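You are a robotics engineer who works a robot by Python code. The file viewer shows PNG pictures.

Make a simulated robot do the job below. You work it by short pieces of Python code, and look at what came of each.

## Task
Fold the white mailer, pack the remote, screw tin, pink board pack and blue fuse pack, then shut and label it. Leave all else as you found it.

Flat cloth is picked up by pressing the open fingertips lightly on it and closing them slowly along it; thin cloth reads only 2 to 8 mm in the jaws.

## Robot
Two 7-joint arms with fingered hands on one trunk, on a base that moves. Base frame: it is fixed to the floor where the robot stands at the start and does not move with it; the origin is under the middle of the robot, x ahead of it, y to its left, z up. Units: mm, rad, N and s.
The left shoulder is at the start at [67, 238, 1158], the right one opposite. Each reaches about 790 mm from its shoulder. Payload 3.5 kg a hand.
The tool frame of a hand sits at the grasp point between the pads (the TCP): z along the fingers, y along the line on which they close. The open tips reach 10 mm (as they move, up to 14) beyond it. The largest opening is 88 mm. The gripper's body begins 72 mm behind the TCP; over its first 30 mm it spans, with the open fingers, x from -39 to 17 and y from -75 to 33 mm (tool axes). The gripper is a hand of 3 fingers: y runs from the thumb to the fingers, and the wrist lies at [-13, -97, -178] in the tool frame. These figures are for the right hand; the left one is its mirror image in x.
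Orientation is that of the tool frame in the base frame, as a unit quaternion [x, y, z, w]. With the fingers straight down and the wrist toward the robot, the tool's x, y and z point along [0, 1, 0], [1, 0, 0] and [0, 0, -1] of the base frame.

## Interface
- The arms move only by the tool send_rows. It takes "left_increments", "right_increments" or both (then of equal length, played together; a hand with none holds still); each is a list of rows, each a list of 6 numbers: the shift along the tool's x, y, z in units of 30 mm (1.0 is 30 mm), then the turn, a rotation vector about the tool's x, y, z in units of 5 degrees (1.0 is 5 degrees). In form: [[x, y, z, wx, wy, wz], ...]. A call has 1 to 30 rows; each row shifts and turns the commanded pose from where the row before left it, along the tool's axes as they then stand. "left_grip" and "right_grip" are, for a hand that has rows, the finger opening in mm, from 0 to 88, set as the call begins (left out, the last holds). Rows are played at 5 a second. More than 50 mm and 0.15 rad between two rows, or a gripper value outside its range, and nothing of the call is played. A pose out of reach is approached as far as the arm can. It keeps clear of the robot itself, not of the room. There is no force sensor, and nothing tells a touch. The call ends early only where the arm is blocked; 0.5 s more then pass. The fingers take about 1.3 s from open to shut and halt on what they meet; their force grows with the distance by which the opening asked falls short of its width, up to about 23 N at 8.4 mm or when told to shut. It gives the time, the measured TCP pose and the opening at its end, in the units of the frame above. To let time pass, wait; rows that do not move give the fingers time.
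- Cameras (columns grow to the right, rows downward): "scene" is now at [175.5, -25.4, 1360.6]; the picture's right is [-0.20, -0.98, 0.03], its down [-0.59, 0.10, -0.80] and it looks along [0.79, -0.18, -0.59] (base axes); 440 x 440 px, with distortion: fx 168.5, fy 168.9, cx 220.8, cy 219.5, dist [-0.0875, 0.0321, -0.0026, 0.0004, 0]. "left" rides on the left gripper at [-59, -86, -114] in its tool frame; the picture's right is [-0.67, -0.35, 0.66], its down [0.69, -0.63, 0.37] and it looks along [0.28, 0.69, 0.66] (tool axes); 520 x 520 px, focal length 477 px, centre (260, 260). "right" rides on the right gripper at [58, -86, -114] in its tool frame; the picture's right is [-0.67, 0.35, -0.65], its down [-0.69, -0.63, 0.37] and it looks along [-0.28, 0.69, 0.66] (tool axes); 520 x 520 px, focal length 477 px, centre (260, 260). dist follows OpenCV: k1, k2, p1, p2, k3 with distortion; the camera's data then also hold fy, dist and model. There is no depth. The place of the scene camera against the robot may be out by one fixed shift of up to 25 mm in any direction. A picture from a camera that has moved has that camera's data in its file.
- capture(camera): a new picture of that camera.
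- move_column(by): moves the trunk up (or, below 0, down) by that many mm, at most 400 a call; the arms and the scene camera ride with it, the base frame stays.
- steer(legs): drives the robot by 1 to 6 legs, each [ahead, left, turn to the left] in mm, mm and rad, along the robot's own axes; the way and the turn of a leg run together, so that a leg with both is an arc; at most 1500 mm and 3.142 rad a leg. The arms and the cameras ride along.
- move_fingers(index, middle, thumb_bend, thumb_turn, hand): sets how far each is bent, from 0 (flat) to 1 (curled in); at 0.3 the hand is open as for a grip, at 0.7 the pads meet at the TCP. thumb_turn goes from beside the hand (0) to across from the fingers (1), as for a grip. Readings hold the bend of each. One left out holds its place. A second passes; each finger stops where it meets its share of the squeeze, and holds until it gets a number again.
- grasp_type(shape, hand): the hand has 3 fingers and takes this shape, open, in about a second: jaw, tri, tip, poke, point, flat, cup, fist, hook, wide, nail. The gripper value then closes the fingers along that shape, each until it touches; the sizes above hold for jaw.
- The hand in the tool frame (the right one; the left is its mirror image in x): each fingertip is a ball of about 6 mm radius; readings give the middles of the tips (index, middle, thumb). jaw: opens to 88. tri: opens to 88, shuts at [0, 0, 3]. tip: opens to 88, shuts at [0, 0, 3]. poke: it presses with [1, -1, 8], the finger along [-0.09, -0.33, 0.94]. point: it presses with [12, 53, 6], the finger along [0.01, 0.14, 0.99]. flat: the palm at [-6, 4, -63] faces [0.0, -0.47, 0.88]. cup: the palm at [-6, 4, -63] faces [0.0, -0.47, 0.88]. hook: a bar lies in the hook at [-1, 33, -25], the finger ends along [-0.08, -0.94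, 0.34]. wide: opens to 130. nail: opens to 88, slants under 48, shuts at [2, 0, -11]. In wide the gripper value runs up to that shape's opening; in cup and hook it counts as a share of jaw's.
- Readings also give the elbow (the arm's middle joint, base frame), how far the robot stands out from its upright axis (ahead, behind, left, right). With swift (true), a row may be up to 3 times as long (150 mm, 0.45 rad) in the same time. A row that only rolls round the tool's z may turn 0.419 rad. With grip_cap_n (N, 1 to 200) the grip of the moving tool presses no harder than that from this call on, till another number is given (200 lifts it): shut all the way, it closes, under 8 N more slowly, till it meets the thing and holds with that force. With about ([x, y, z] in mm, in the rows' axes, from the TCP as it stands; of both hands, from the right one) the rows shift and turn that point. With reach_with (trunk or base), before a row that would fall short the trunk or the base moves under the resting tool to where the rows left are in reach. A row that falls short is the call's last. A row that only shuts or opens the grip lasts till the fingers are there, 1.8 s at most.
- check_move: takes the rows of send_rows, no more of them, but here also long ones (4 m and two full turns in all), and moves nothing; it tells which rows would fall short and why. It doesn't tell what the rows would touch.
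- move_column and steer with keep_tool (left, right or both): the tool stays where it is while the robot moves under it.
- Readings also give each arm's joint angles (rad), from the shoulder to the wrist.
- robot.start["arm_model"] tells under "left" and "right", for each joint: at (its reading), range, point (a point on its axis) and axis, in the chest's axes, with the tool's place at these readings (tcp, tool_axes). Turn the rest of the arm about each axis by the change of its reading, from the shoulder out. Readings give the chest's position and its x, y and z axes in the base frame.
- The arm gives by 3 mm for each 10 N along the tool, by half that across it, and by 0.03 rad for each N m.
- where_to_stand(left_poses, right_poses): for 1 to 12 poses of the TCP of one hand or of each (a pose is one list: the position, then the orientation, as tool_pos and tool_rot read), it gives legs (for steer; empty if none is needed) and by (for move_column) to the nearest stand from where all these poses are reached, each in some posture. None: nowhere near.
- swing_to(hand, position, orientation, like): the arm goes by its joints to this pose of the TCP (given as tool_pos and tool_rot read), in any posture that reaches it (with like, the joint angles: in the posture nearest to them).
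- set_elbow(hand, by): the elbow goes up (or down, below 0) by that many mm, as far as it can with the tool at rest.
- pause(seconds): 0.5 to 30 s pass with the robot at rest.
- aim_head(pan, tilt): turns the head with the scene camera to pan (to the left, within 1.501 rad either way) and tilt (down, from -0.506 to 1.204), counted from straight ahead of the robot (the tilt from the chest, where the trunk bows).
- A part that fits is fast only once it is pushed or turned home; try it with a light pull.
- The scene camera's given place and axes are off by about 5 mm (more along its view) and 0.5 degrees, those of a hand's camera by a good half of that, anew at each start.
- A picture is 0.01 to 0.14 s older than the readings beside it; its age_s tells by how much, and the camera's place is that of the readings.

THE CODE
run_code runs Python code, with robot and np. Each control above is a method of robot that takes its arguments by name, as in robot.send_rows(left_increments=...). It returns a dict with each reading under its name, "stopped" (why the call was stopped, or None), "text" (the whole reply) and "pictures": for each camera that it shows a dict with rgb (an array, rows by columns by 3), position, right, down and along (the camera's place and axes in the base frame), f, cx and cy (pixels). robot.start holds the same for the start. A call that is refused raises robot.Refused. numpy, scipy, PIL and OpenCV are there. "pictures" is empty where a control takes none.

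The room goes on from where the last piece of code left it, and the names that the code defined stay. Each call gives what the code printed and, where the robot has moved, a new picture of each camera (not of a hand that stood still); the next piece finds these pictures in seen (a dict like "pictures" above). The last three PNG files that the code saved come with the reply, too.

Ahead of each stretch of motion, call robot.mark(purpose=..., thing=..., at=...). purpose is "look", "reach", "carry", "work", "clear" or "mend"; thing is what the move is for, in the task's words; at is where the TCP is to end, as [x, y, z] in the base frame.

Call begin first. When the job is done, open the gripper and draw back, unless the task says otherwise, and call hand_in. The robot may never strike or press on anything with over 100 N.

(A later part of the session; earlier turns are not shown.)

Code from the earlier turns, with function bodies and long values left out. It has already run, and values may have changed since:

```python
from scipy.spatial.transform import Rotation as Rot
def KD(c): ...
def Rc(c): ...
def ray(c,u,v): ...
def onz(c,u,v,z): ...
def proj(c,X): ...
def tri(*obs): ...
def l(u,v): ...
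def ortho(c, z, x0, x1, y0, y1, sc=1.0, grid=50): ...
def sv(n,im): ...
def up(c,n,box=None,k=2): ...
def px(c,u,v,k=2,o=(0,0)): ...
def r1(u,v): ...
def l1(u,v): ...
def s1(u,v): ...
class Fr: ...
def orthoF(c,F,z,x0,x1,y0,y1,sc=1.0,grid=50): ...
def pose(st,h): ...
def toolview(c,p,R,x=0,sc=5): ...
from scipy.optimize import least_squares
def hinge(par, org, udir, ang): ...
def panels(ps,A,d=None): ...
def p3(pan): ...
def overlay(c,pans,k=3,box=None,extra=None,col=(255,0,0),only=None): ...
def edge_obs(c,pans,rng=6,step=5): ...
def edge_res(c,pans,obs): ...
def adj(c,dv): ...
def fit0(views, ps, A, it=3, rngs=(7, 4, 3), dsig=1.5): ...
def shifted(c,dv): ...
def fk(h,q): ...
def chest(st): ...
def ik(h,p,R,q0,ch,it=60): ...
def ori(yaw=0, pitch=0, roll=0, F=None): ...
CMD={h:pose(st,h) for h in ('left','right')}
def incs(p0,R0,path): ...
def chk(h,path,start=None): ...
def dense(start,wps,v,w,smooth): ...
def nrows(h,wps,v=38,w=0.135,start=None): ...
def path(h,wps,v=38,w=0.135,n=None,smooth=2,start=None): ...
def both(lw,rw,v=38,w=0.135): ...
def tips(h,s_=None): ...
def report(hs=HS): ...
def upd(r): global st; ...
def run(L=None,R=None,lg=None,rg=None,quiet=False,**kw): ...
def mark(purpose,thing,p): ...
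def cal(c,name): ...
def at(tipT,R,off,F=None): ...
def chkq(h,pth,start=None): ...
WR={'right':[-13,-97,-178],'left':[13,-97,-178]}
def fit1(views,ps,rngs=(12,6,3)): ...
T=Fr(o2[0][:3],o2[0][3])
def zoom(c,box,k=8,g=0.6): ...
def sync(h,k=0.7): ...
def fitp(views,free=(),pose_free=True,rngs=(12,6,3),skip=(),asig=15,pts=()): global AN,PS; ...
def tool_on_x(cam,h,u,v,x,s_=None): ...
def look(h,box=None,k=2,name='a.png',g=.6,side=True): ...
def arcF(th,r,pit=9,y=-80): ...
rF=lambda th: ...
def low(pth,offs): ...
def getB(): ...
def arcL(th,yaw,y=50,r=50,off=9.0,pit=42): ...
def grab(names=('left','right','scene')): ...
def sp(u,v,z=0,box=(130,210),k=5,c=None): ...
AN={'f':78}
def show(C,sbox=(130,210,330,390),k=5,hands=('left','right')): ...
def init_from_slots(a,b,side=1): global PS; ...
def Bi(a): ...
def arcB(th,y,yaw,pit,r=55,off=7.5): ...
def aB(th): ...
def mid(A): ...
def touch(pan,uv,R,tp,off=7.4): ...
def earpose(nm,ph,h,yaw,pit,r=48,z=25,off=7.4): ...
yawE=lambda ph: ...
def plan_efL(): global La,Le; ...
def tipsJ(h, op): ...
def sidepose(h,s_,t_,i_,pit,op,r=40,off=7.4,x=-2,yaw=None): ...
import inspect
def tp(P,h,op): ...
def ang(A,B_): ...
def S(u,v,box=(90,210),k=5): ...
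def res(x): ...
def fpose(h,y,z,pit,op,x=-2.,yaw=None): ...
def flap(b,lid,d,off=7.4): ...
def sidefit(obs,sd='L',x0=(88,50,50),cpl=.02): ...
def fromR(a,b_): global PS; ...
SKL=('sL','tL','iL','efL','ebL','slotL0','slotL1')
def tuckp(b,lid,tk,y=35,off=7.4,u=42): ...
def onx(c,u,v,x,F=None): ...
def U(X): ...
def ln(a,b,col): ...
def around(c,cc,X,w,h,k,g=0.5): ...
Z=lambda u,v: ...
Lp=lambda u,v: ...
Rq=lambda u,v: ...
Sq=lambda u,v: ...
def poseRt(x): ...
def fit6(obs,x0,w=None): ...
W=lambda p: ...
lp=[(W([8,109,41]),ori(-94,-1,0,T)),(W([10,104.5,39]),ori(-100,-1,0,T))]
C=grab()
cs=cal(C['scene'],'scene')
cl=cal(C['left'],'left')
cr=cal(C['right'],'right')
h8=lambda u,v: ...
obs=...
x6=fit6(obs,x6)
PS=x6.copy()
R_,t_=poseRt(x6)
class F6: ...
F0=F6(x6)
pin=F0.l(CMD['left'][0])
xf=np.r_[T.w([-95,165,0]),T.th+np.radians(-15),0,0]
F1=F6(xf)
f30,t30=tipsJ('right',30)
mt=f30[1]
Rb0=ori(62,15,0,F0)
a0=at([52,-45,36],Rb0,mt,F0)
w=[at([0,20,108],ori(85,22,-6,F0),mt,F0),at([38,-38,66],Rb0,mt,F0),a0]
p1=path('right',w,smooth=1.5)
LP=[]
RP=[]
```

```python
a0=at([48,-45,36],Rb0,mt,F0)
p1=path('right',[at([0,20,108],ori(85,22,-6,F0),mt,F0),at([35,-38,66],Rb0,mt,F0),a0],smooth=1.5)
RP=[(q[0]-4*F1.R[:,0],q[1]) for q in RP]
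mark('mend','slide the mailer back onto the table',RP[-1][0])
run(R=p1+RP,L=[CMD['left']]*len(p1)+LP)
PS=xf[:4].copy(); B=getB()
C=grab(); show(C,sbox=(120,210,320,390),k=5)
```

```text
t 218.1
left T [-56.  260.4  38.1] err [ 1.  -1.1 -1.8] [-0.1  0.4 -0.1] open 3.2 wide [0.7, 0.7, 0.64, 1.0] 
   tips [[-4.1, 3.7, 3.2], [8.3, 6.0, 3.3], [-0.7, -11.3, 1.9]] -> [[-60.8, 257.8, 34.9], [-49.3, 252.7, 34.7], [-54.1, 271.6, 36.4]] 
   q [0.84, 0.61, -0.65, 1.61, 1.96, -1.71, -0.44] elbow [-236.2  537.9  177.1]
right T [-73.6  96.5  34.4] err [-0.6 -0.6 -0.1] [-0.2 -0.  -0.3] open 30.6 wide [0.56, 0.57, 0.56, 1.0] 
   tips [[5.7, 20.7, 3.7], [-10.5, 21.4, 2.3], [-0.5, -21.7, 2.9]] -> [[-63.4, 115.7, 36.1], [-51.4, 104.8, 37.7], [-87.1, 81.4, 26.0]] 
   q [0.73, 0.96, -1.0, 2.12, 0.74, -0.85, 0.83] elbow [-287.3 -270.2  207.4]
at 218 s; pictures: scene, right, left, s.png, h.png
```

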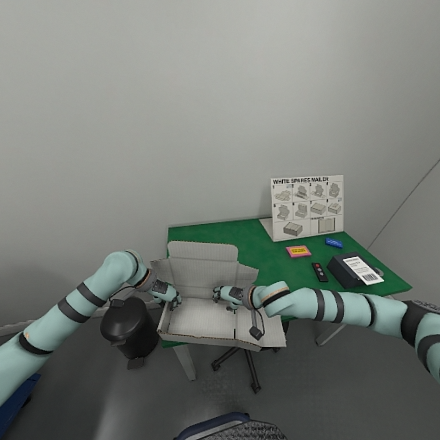

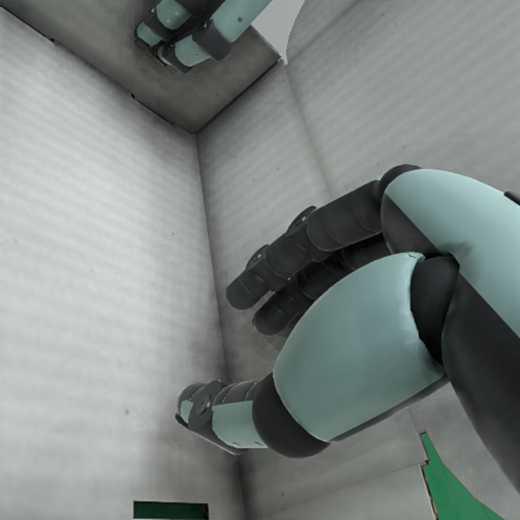

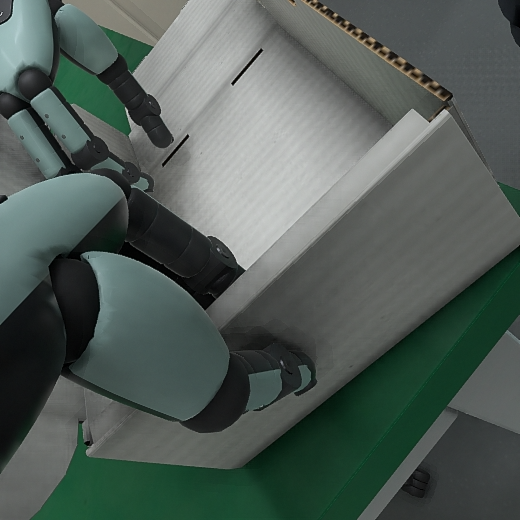

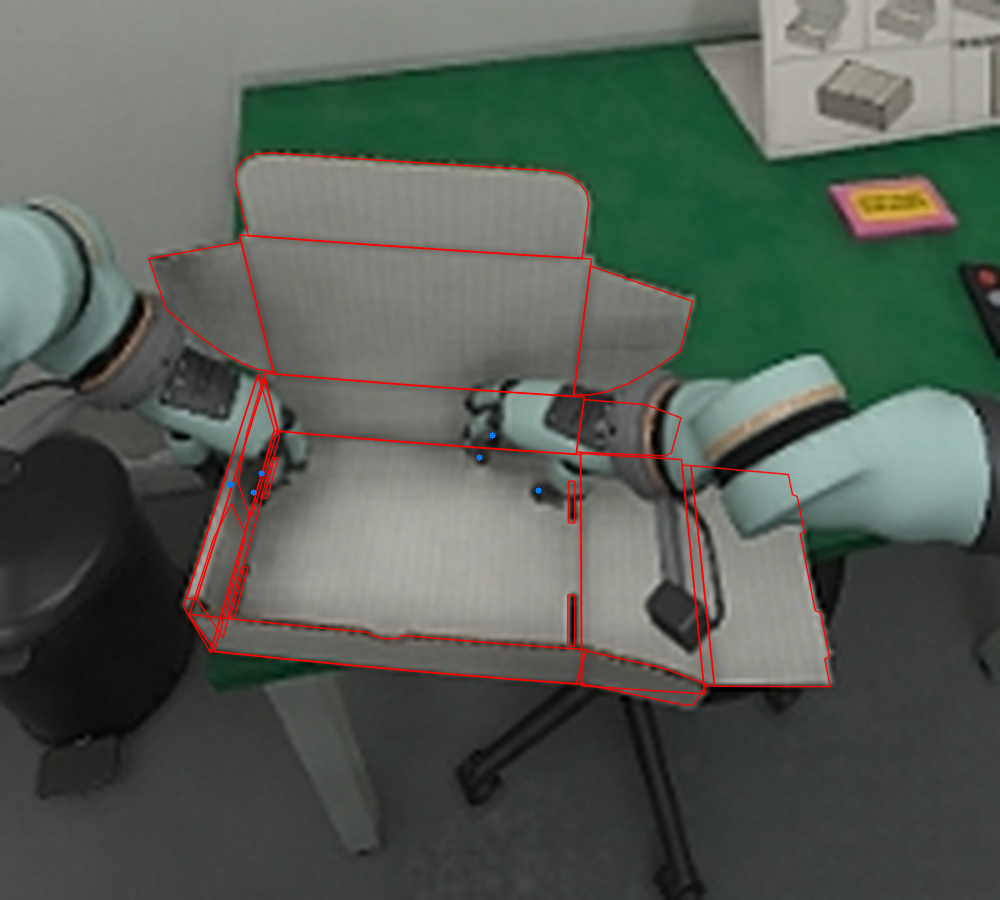

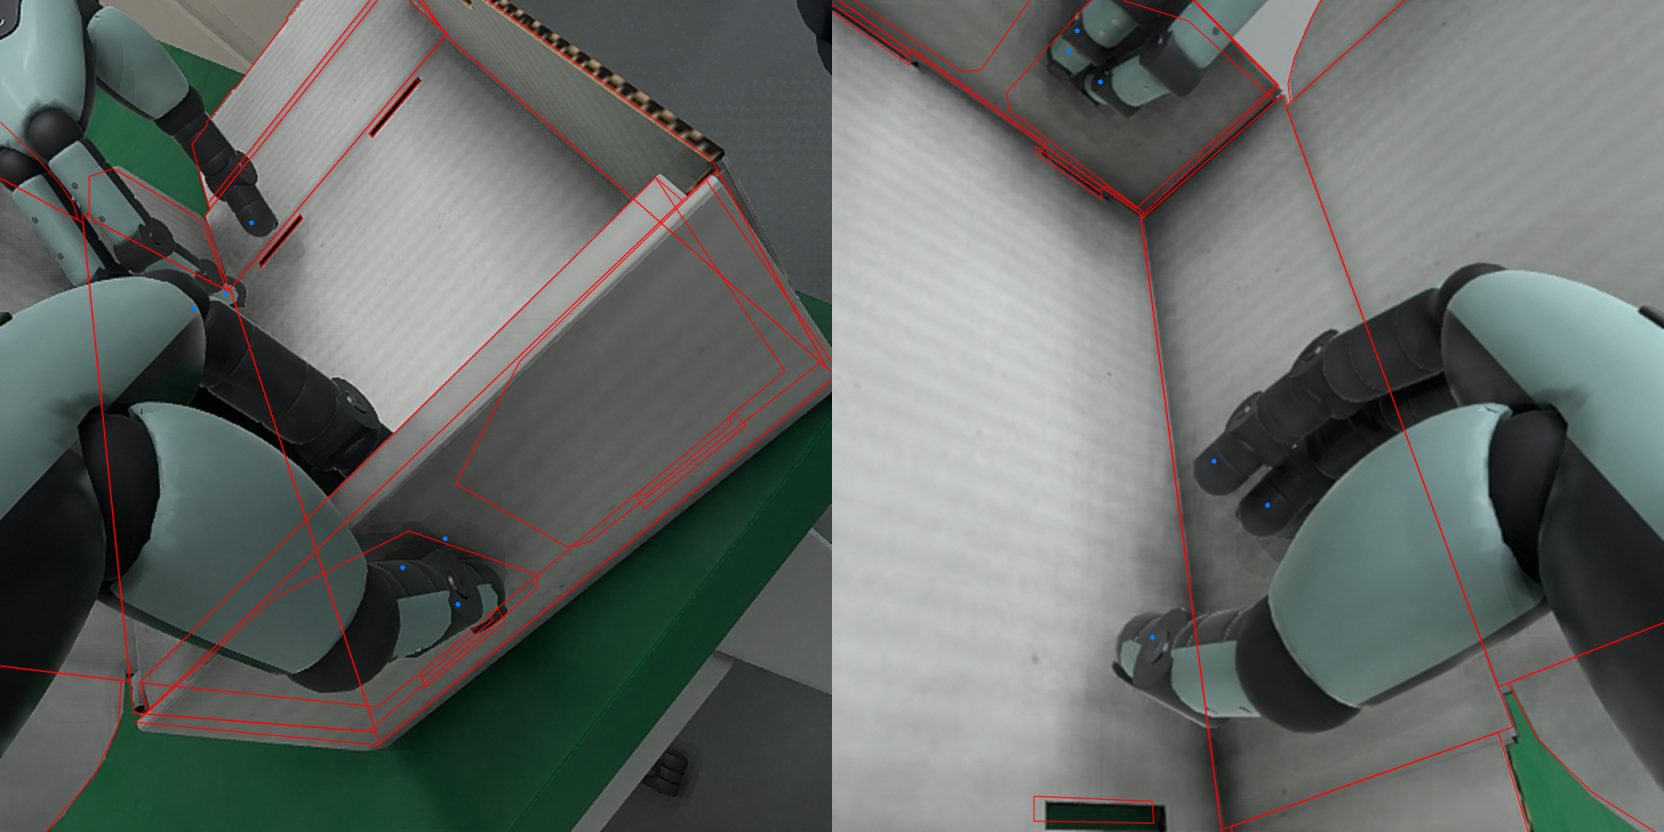

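```python
fitp([(C['scene'],'scene'),(C['right'],'right'),(C['left'],'left')],free=['b','lid','f','efR'],pose_free=True,rngs=(8,4,3),skip=SKL)
B=getB()
f10,t10=tipsJ('right',10)
def ear2(nm,ph,yaw,pit,r=48,z=37,off=7.4):
    pn=mid({nm:ph})[nm]; sg=np.sign(pn[1][0][1])
    return touch(pn,(r,sg*z),ori(yaw,pit,0,B),f10,off)
Rh=ori(-90,0,0,B)
lw=[(B.w([9,103,88]),CMD['left'][1]),(B.w([2,40,88]),Rh),(B.w([0,12,30]),Rh),(B.w([0,12,14]),Rh)]
e0=ear2('ebR',0,84,40,off=13)
rw=[at([40,-90,42],ori(72,28,0,B),f10[0],B),at([46,-186,42],ori(82,38,0,B),f10[0],B),at([86,-190,39],ori(84,40,0,B),f10[0],B),e0]
rp=path('right',rw,smooth=1.2); lp=path('left',lw,smooth=1.2)
for q in rp: print(tp(q,'right',10))
for q in lp: print(B.l(q[0]))
sw=[ear2('ebR',e,84,40) for e in (5,25,48,72,96,116,130,138)]
print([tp(q,'right',10)[0].tolist() for q in sw])
print(chk('right',rp+sw)[:300]); print(chk('left',lp)[:200])
```

```text
[(4, 0.12), (1, 0.11), (11, 0.04)] []
pose [-94.8 164.1   0. ] yaw -14.71 {'b': (88.0, 15.0), 'lid': (1.0, 15.0), 'f': (87.0, 15.0), 'efR': (-7.0, 15.0)}
(array([ 45.8, -61.2,  36.1]), array([ 34.7, -79.5,  30.2]))
(array([ 46.4, -80. ,  39.7]), array([ 37. , -98.5,  31.7]))
(array([  47.6, -105.7,   41.9]), array([  39.9, -124.1,   32. ]))
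(array([  50. , -141.5,   42. ]), array([  43.6, -159.7,   30.8]))
(array([  54.3, -175.9,   41.9]), array([  49.2, -193.7,   29.5]))
(array([  79. , -188.1,   40. ]), array([  74.8, -205.6,   26.8]))
(array([  91.5, -167.2,   36.8]), array([  87.5, -184.6,   23.4]))
(array([  90.5, -152.7,   35.3]), array([  86.5, -170.1,   22. ]))
[ 10.7 103.5  59.1]
[ 8.5 95.8 83.7]
[ 5.1 68.2 88. ]
[ 2.2 40.7 81.1]
[ 0.9 24.5 55.9]
[ 0.1 13.8 26.4]
[-0. 12. 14.]
[[80.7, -153.2, 35.7], [64.0, -151.3, 36.2], [46.8, -142.4, 36.8], [33.3, -126.9, 37.3], [21.1, -106.8, 37.4], [18.1, -89.8, 37.3], [22.3, -78.7, 37.1], [26.1, -73.2, 37.0]]
every row is in reach
right fingertips at the last pose, as now bent (base frame): [[726.0, 400.0, 844.0], [738.0, 391.0, 845.0], [710.0, 371.0, 817.0]]
every row is in reach
left fingertips at the last pose, as now bent (base frame): [[744.0, 474.0, 812.0], [753.0, 466.0, 812.0], [754.0, 485.0, 813.0]]
at 218 s; pictures: scene
```

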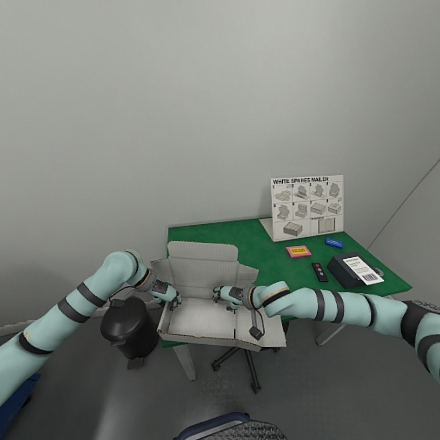

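```python
lp=[CMD['left']]+path('left',lw,smooth=1.2)+[(B.w([0,12,7]),Rh),(B.w([0,12,3.5]),Rh)]
mark('reach','back right ear of the mailer',rp[-1][0])
run(L=lp,R=rp,lg=60,rg=10)
C=grab(); show(C,sbox=(130,220,310,380),k=5)
```

```text
t 221.3
left T [-91.3 172.4  10.3] err [ 0.4 -3.2  6.8] [-0.2 -0.   0.2] open 59.5 wide [0.42, 0.43, 0.43, 0.99] 
   tips [[-4.9, 35.7, 2.8], [9.6, 35.0, 4.2], [0.3, -37.2, 2.3]] -> [[-105.0, 139.1, 7.6], [-90.8, 136.1, 6.3], [-81.7, 208.4, 7.9]] 
   q [0.84, 0.42, -0.76, 1.6, 1.76, -1.6, -0.39] elbow [-235.1  488.4  152.6]
right T [-51.8 -16.   30.5] err [ 0.1 -0.1 -0.4] [-0.1  0.1  0. ] open 12.1 wide [0.66, 0.66, 0.65, 1.0] 
   tips [[5.0, 10.4, 3.0], [-9.6, 10.5, 3.0], [-0.5, -10.3, 1.7]] -> [[-52.9, -5.0, 34.9], [-39.3, -10.1, 34.9], [-53.7, -22.5, 22.6]] 
   q [1.01, 1.25, -1.58, 1.64, 0.28, 0.77, 0.42] elbow [-286.3 -311.5  301. ]
at 221 s; pictures: scene, right, left, s.png, h.png
```

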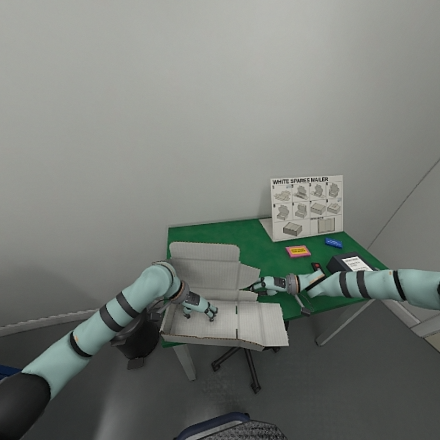

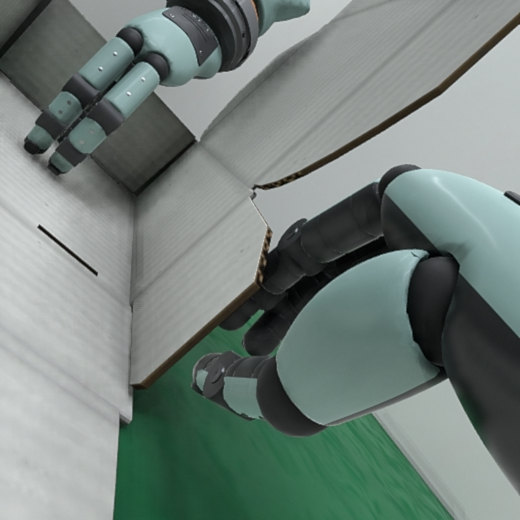

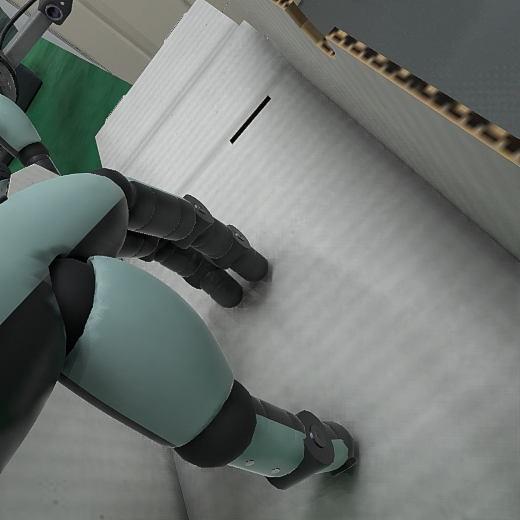

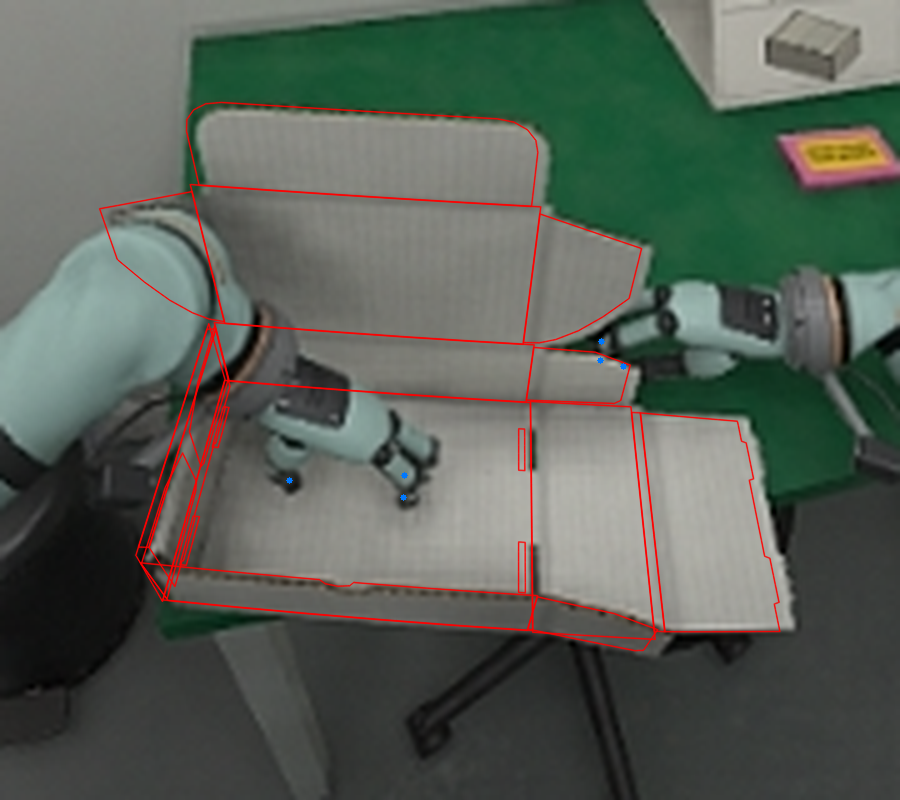

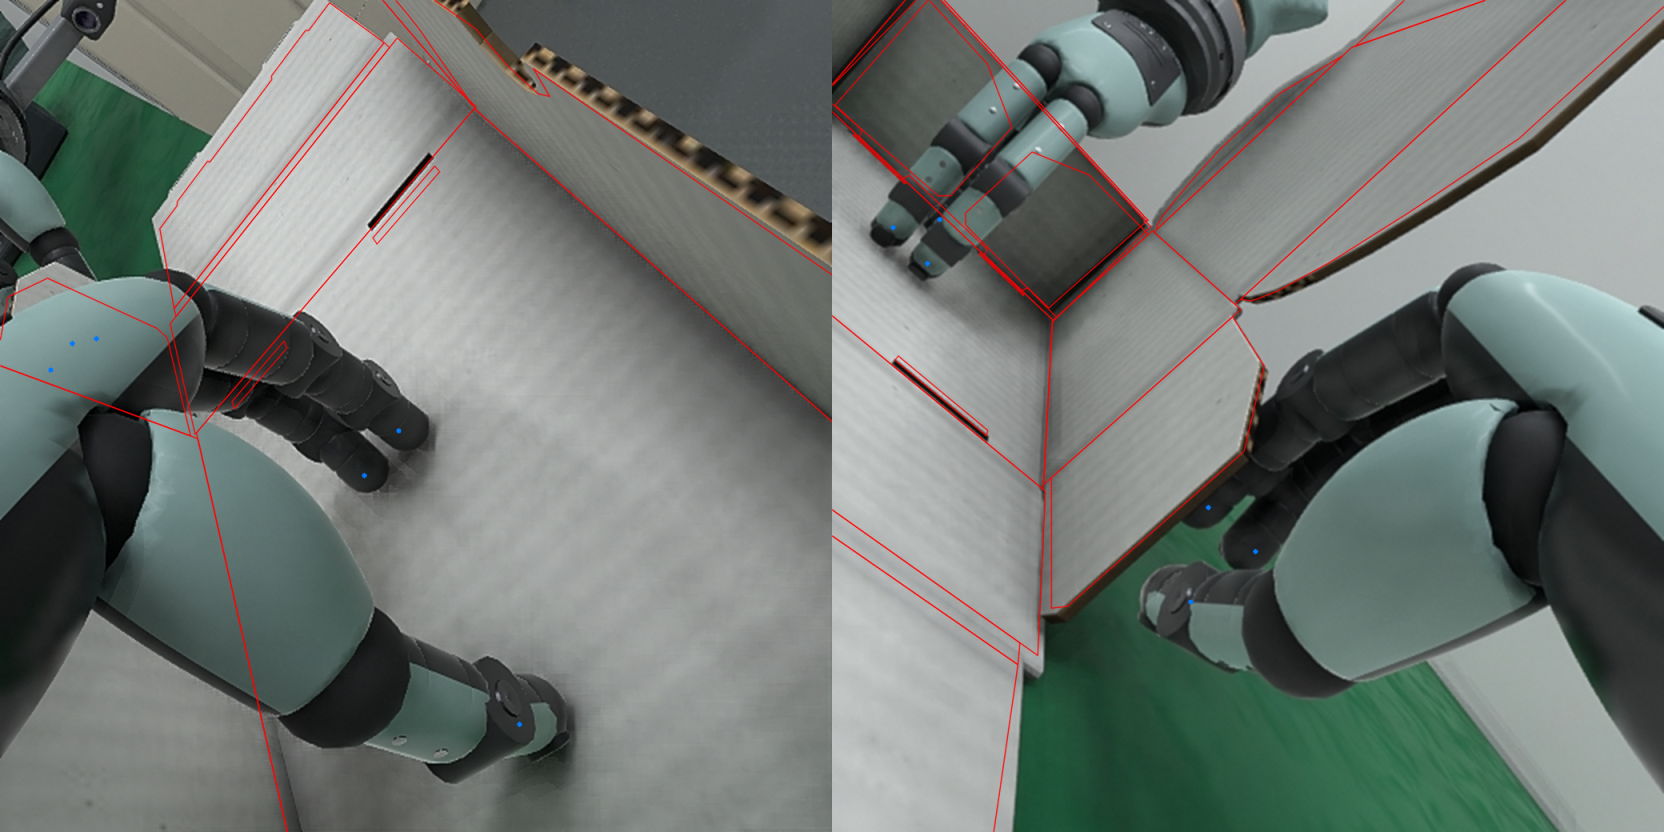

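```python
src=inspect.getsource(edge_obs).replace('w<150','w<WMIN').replace('dv[j]<35','dv[j]<DMIN'); WMIN=95; DMIN=25; exec(src)
PS[:3]+=B.R@[0,-6.5,0]
fitp([(C['scene'],'scene'),(C['right'],'right'),(C['left'],'left')],free=['b','lid','f','efR','ebR','dR','tuck'],pose_free=True,rngs=(6,4,3),skip=SKL)
B=getB(); show(C,sbox=(130,220,310,380),k=5); print(B.l(tips('left')),B.l(tips('right')))
```

```text
[(107, 0.16), (47, 0.15), (36, 0.15)] []
pose [-98.6 160.2   0. ] yaw -13.56 {'b': (88.8, 0.2), 'lid': (-0.2, 0.4), 'f': (90.1, 0.3), 'efR': (-7.0, 15.0), 'ebR': (1.3, 0.1), 'dR': (2.8, 0.4), 'tuck': (0.3, 0.9)}
[[ -1.3 -22.    7.6]
 [ 13.2 -21.5   6.3]
 [  5.2  50.8   7.9]] [[  83.1 -149.8   34.9]
 [  97.6 -151.5   34.9]
 [  86.5 -167.1   22.6]]
at 221 s; pictures: s.png, h.png
```

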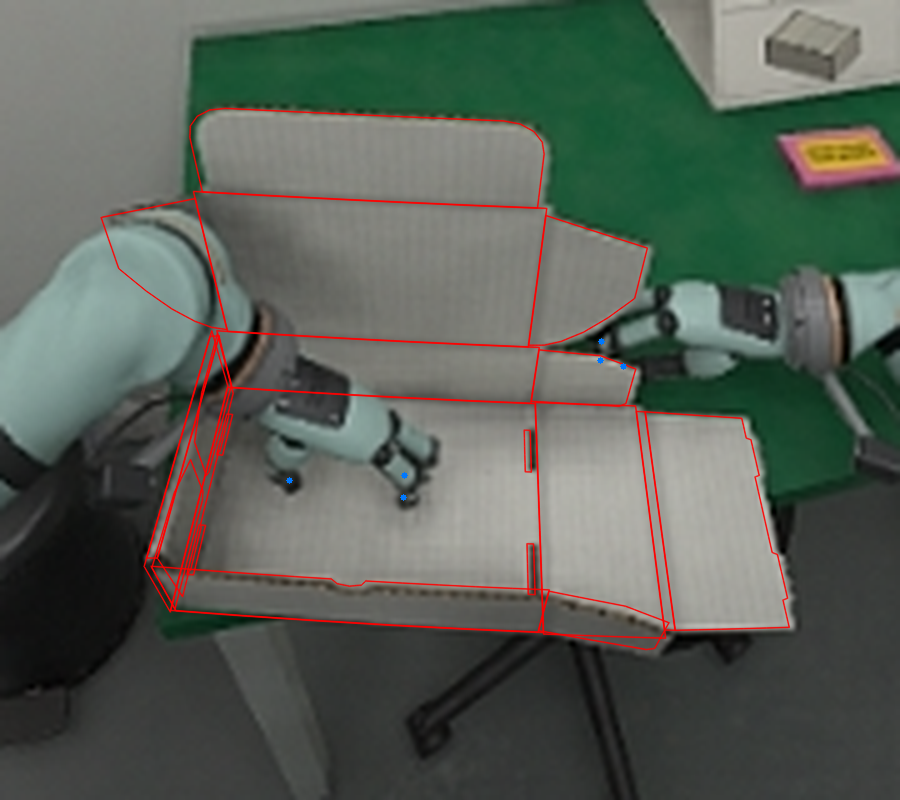

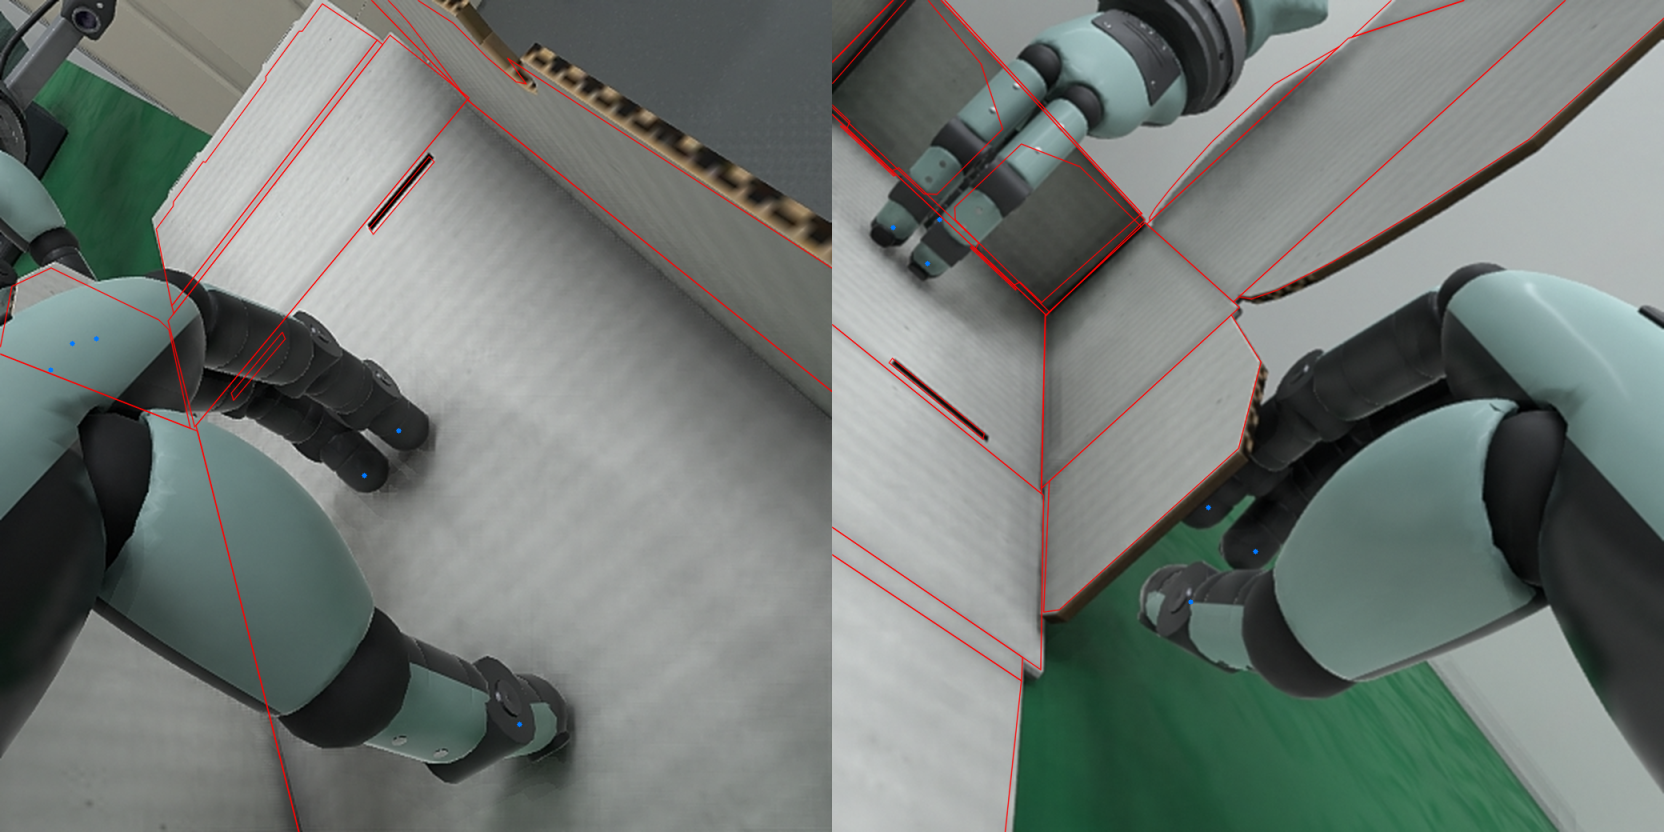

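```python
AN['f']=87.5
fitp([(C['scene'],'scene'),(C['right'],'right'),(C['left'],'left')],free=['b','lid','ebR','dR','tuck'],pose_free=True,rngs=(6,4,3),skip=SKL+('f','efR','dL'))
B=getB()
sw=[ear2('ebR',e,84,40) for e in (5,25,48,72,96,116,128,134)]
print(chk('right',sw)[:100])
mark('work','fold the back right ear in',sw[-1][0])
run(R=sw)
C=grab(); AN['ebR']=134; show(C,sbox=(130,220,310,380),k=5); print(B.l(tips('right')))
```

```text
[(104, 0.16), (48, 0.16), (34, 0.18)] []
pose [-98.5 160.2   0. ] yaw -13.62 {'b': (88.8, 0.2), 'lid': (-0.4, 0.4), 'ebR': (1.4, 0.1), 'dR': (3.0, 0.5), 'tuck': (1.2, 1.0)}
every row is in reach
right fingertips at the last pose, as now bent (base frame): [[715.0, 390.0, 8
t 223.4
right T [-99.3  72.   31.5] err [-0.2  0.5 -0.6] [ 0.   0.  -0.1] open 11.3 wide [0.66, 0.65, 0.64, 1.0] 
   tips [[5.0, 10.4, 3.0], [-8.8, 11.2, 3.6], [0.5, -12.0, 2.2]] -> [[-100.7, 83.0, 35.9], [-87.3, 79.3, 35.9], [-102.4, 64.8, 22.1]] 
   q [0.89, 1.17, -1.44, 1.9, 0.49, 0.41, 0.3] elbow [-287.2 -303.4  271.2]
[[ 16.1 -75.6  35.9]
 [ 29.9 -76.   35.9]
 [ 18.7 -93.6  22.1]]
at 223 s; pictures: scene, right, s.png, h.png
```

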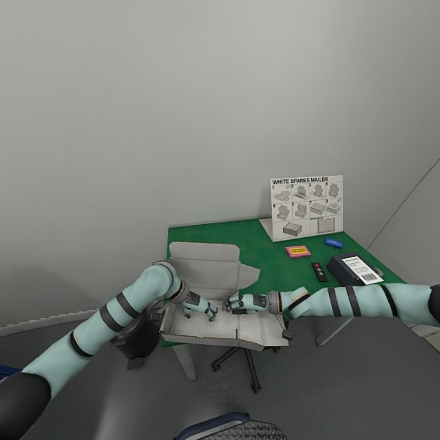

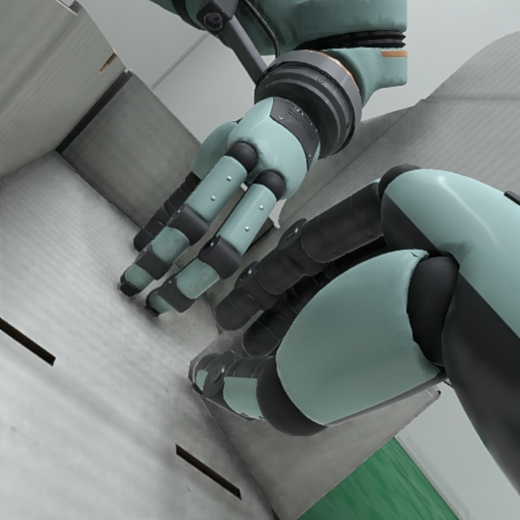

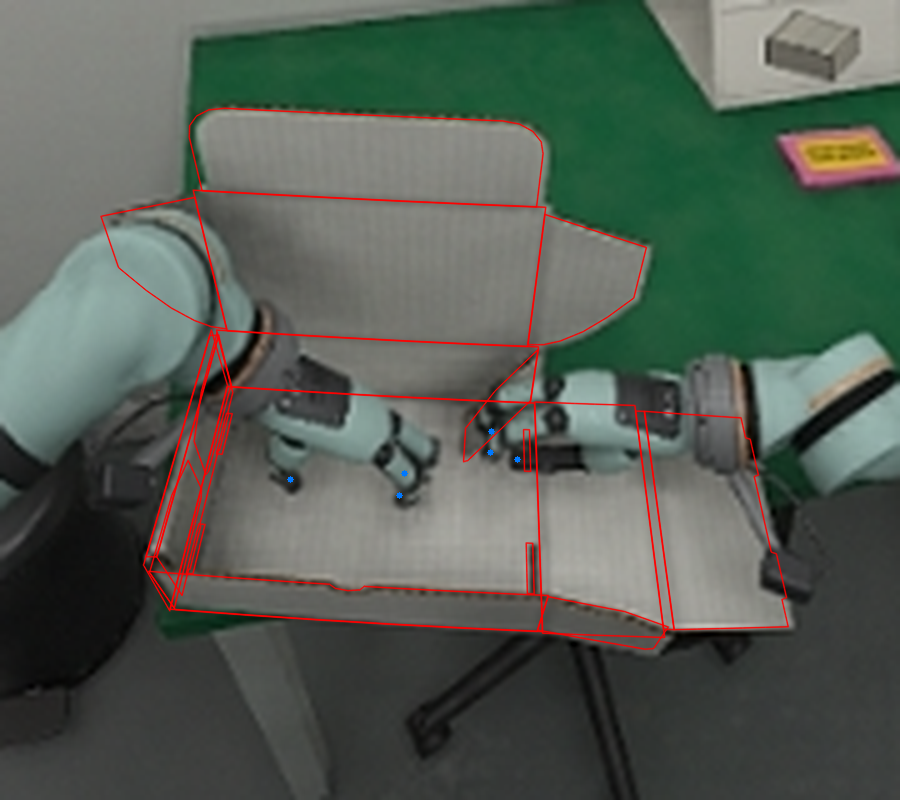

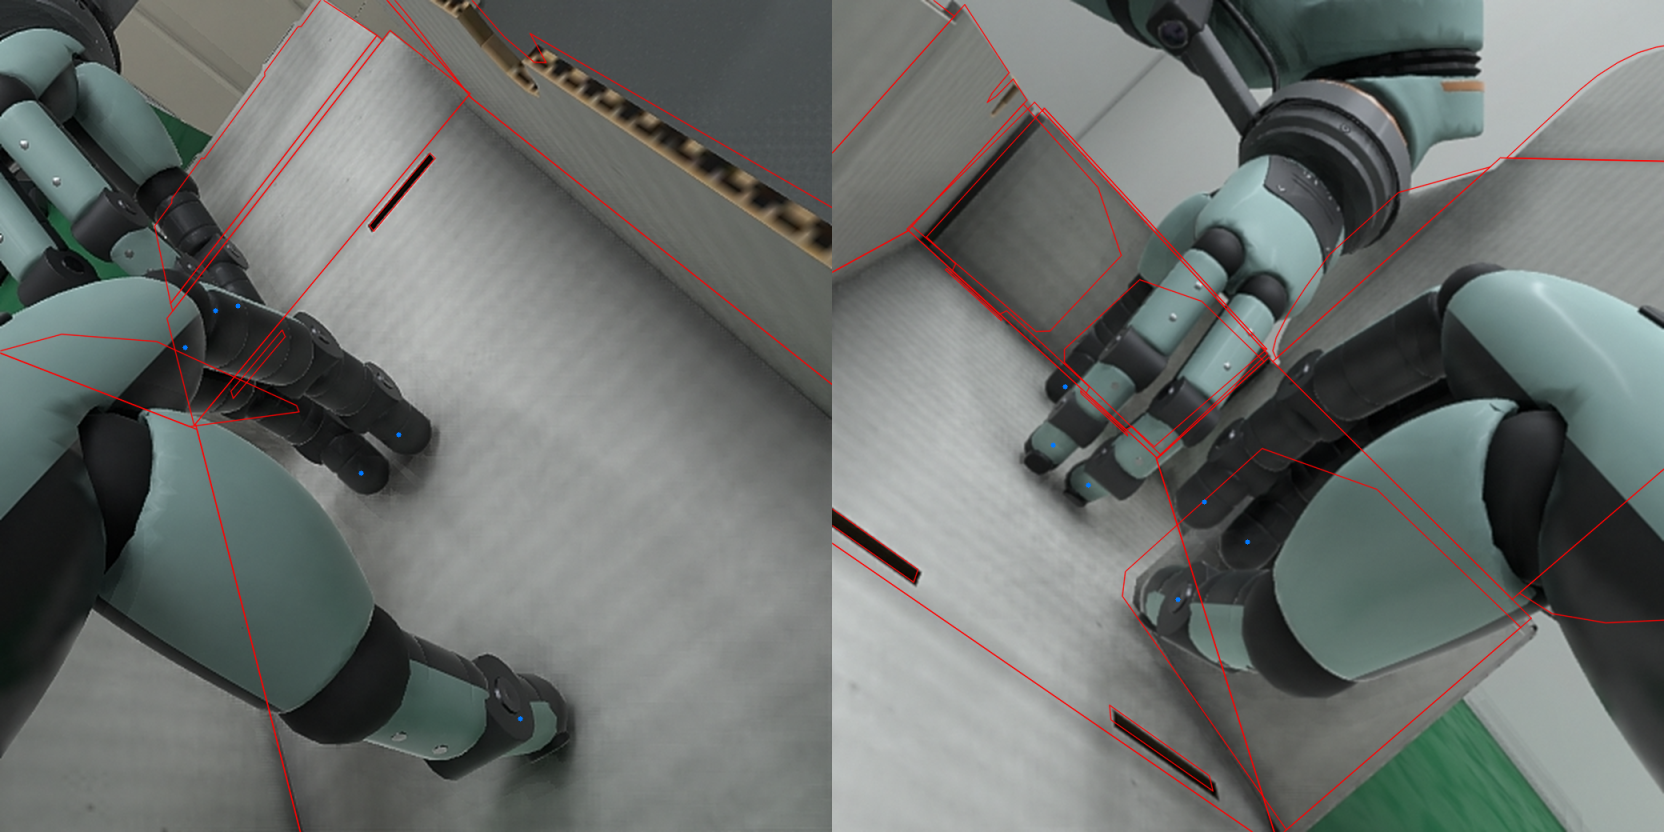

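```python
q=ear2('ebR',138.5,84,40)
mark('work','fold the back right ear in',q[0])
run(R=[q]); upd(robot.pause(seconds=10))
C=grab(); AN['ebR']=141; show(C,sbox=(130,220,310,380),k=5)
e0=ear2('efR',-7,92,40,off=14)
rw=[at([6,-100,38],ori(85,40,0,B),f10[0],B),at([-25,-150,39],ori(87,40,0,B),f10[0],B),at([-62,-192,39],ori(90,40,0,B),f10[0],B),at([-104,-188,38],ori(92,40,0,B),f10[0],B),e0]
rp=path('right',rw,smooth=1.2)
for q in rp: print(tp(q,'right',10))
sw=[ear2('efR',e,92,40) for e in (0,22,46,70,94,114,127,135)]
print([tp(q,'right',10)[0].tolist() for q in sw])
print(chk('right',rp+sw)[:400])
```

```text
t 224.1
right T [-96.3  73.   33. ] err [-0.1 -0.9  0.9] [-0.1  0.1 -0.2] open 12.2 wide [0.66, 0.66, 0.64, 1.0] 
   tips [[5.0, 10.4, 3.0], [-8.5, 11.1, 3.1], [0.5, -12.0, 2.2]] -> [[-97.6, 84.0, 37.4], [-84.7, 80.0, 37.7], [-99.4, 65.9, 23.6]] 
   q [0.9, 1.17, -1.44, 1.89, 0.49, 0.41, 0.31] elbow [-285.3 -300.3  269.2]
(array([ 16.1, -92.9,  37.5]), array([  12.3, -110.3,   24.2]))
(array([  -2.5, -125.1,   38.5]), array([  -5.9, -142.6,   25.2]))
(array([ -23.6, -155.7,   39. ]), array([ -26.5, -173.3,   25.6]))
(array([ -48.6, -182.4,   39. ]), array([ -50.9, -200.1,   25.6]))
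(array([ -81.2, -188.5,   38.4]), array([ -83. , -206.2,   25. ]))
(array([ -97.4, -165.5,   36.1]), array([ -98.9, -183.3,   22.8]))
(array([ -97.6, -150.7,   34.8]), array([ -99.1, -168.5,   21.5]))
[[-85.2, -152.8, 35.3], [-66.7, -152.1, 36.2], [-48.4, -143.5, 36.9], [-34.7, -128.4, 37.5], [-22.7, -108.3, 37.8], [-18.2, -91.4, 37.8], [-21.4, -80.9, 37.6], [-24.9, -75.1, 37.5]]
every row is in reach
right fingertips at the last pose, as now bent (base frame): [[673.0, 414.0, 839.0], [685.0, 407.0, 838.0], [669.0, 396.0, 825.0]]
at 234 s; pictures: scene, right, s.png, h.png
```

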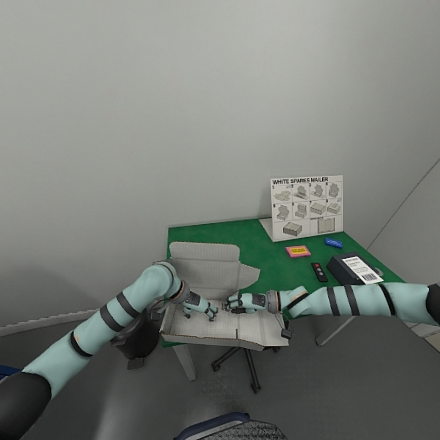

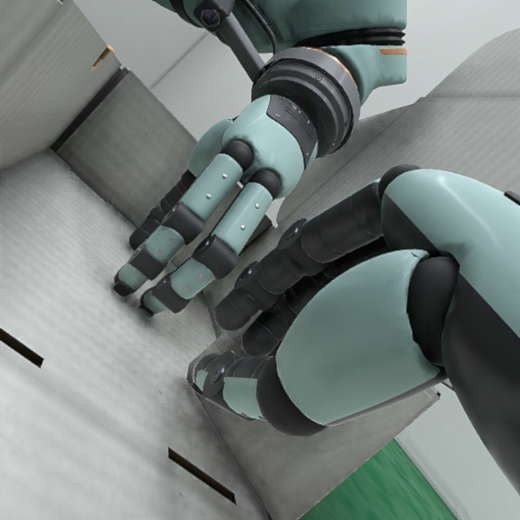

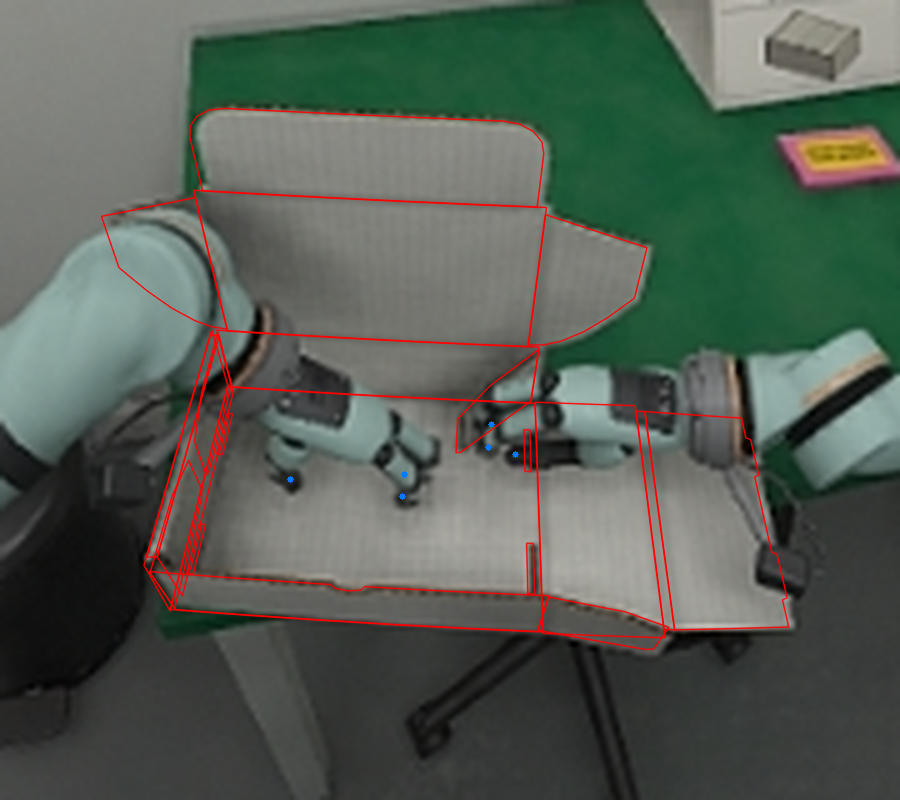

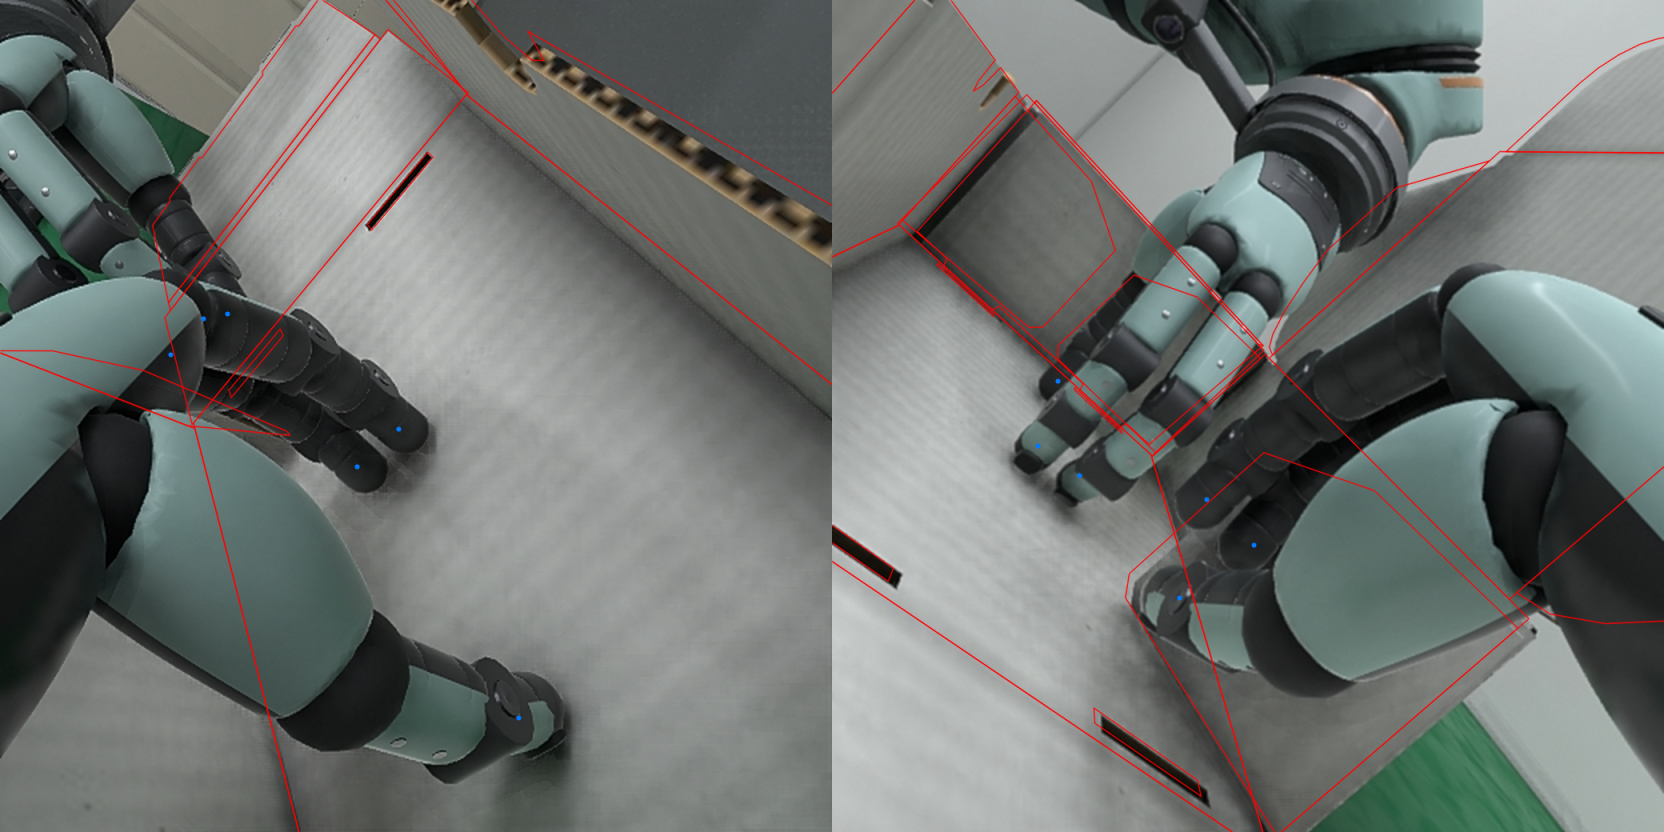

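```python
AN['f']=89
mark('reach','front right ear of the mailer',rp[-1][0])
run(R=rp,quiet=True)
C=grab(); AN['ebR']=84; show(C,sbox=(130,220,310,380),k=5); print(B.l(tips('right')))
```

```text
[[-105.6 -152.1   37.3]
 [ -91.3 -157.5   34.9]
 [ -99.6 -171.    22.5]]
at 236 s; pictures: scene, right, s.png, h.png
```

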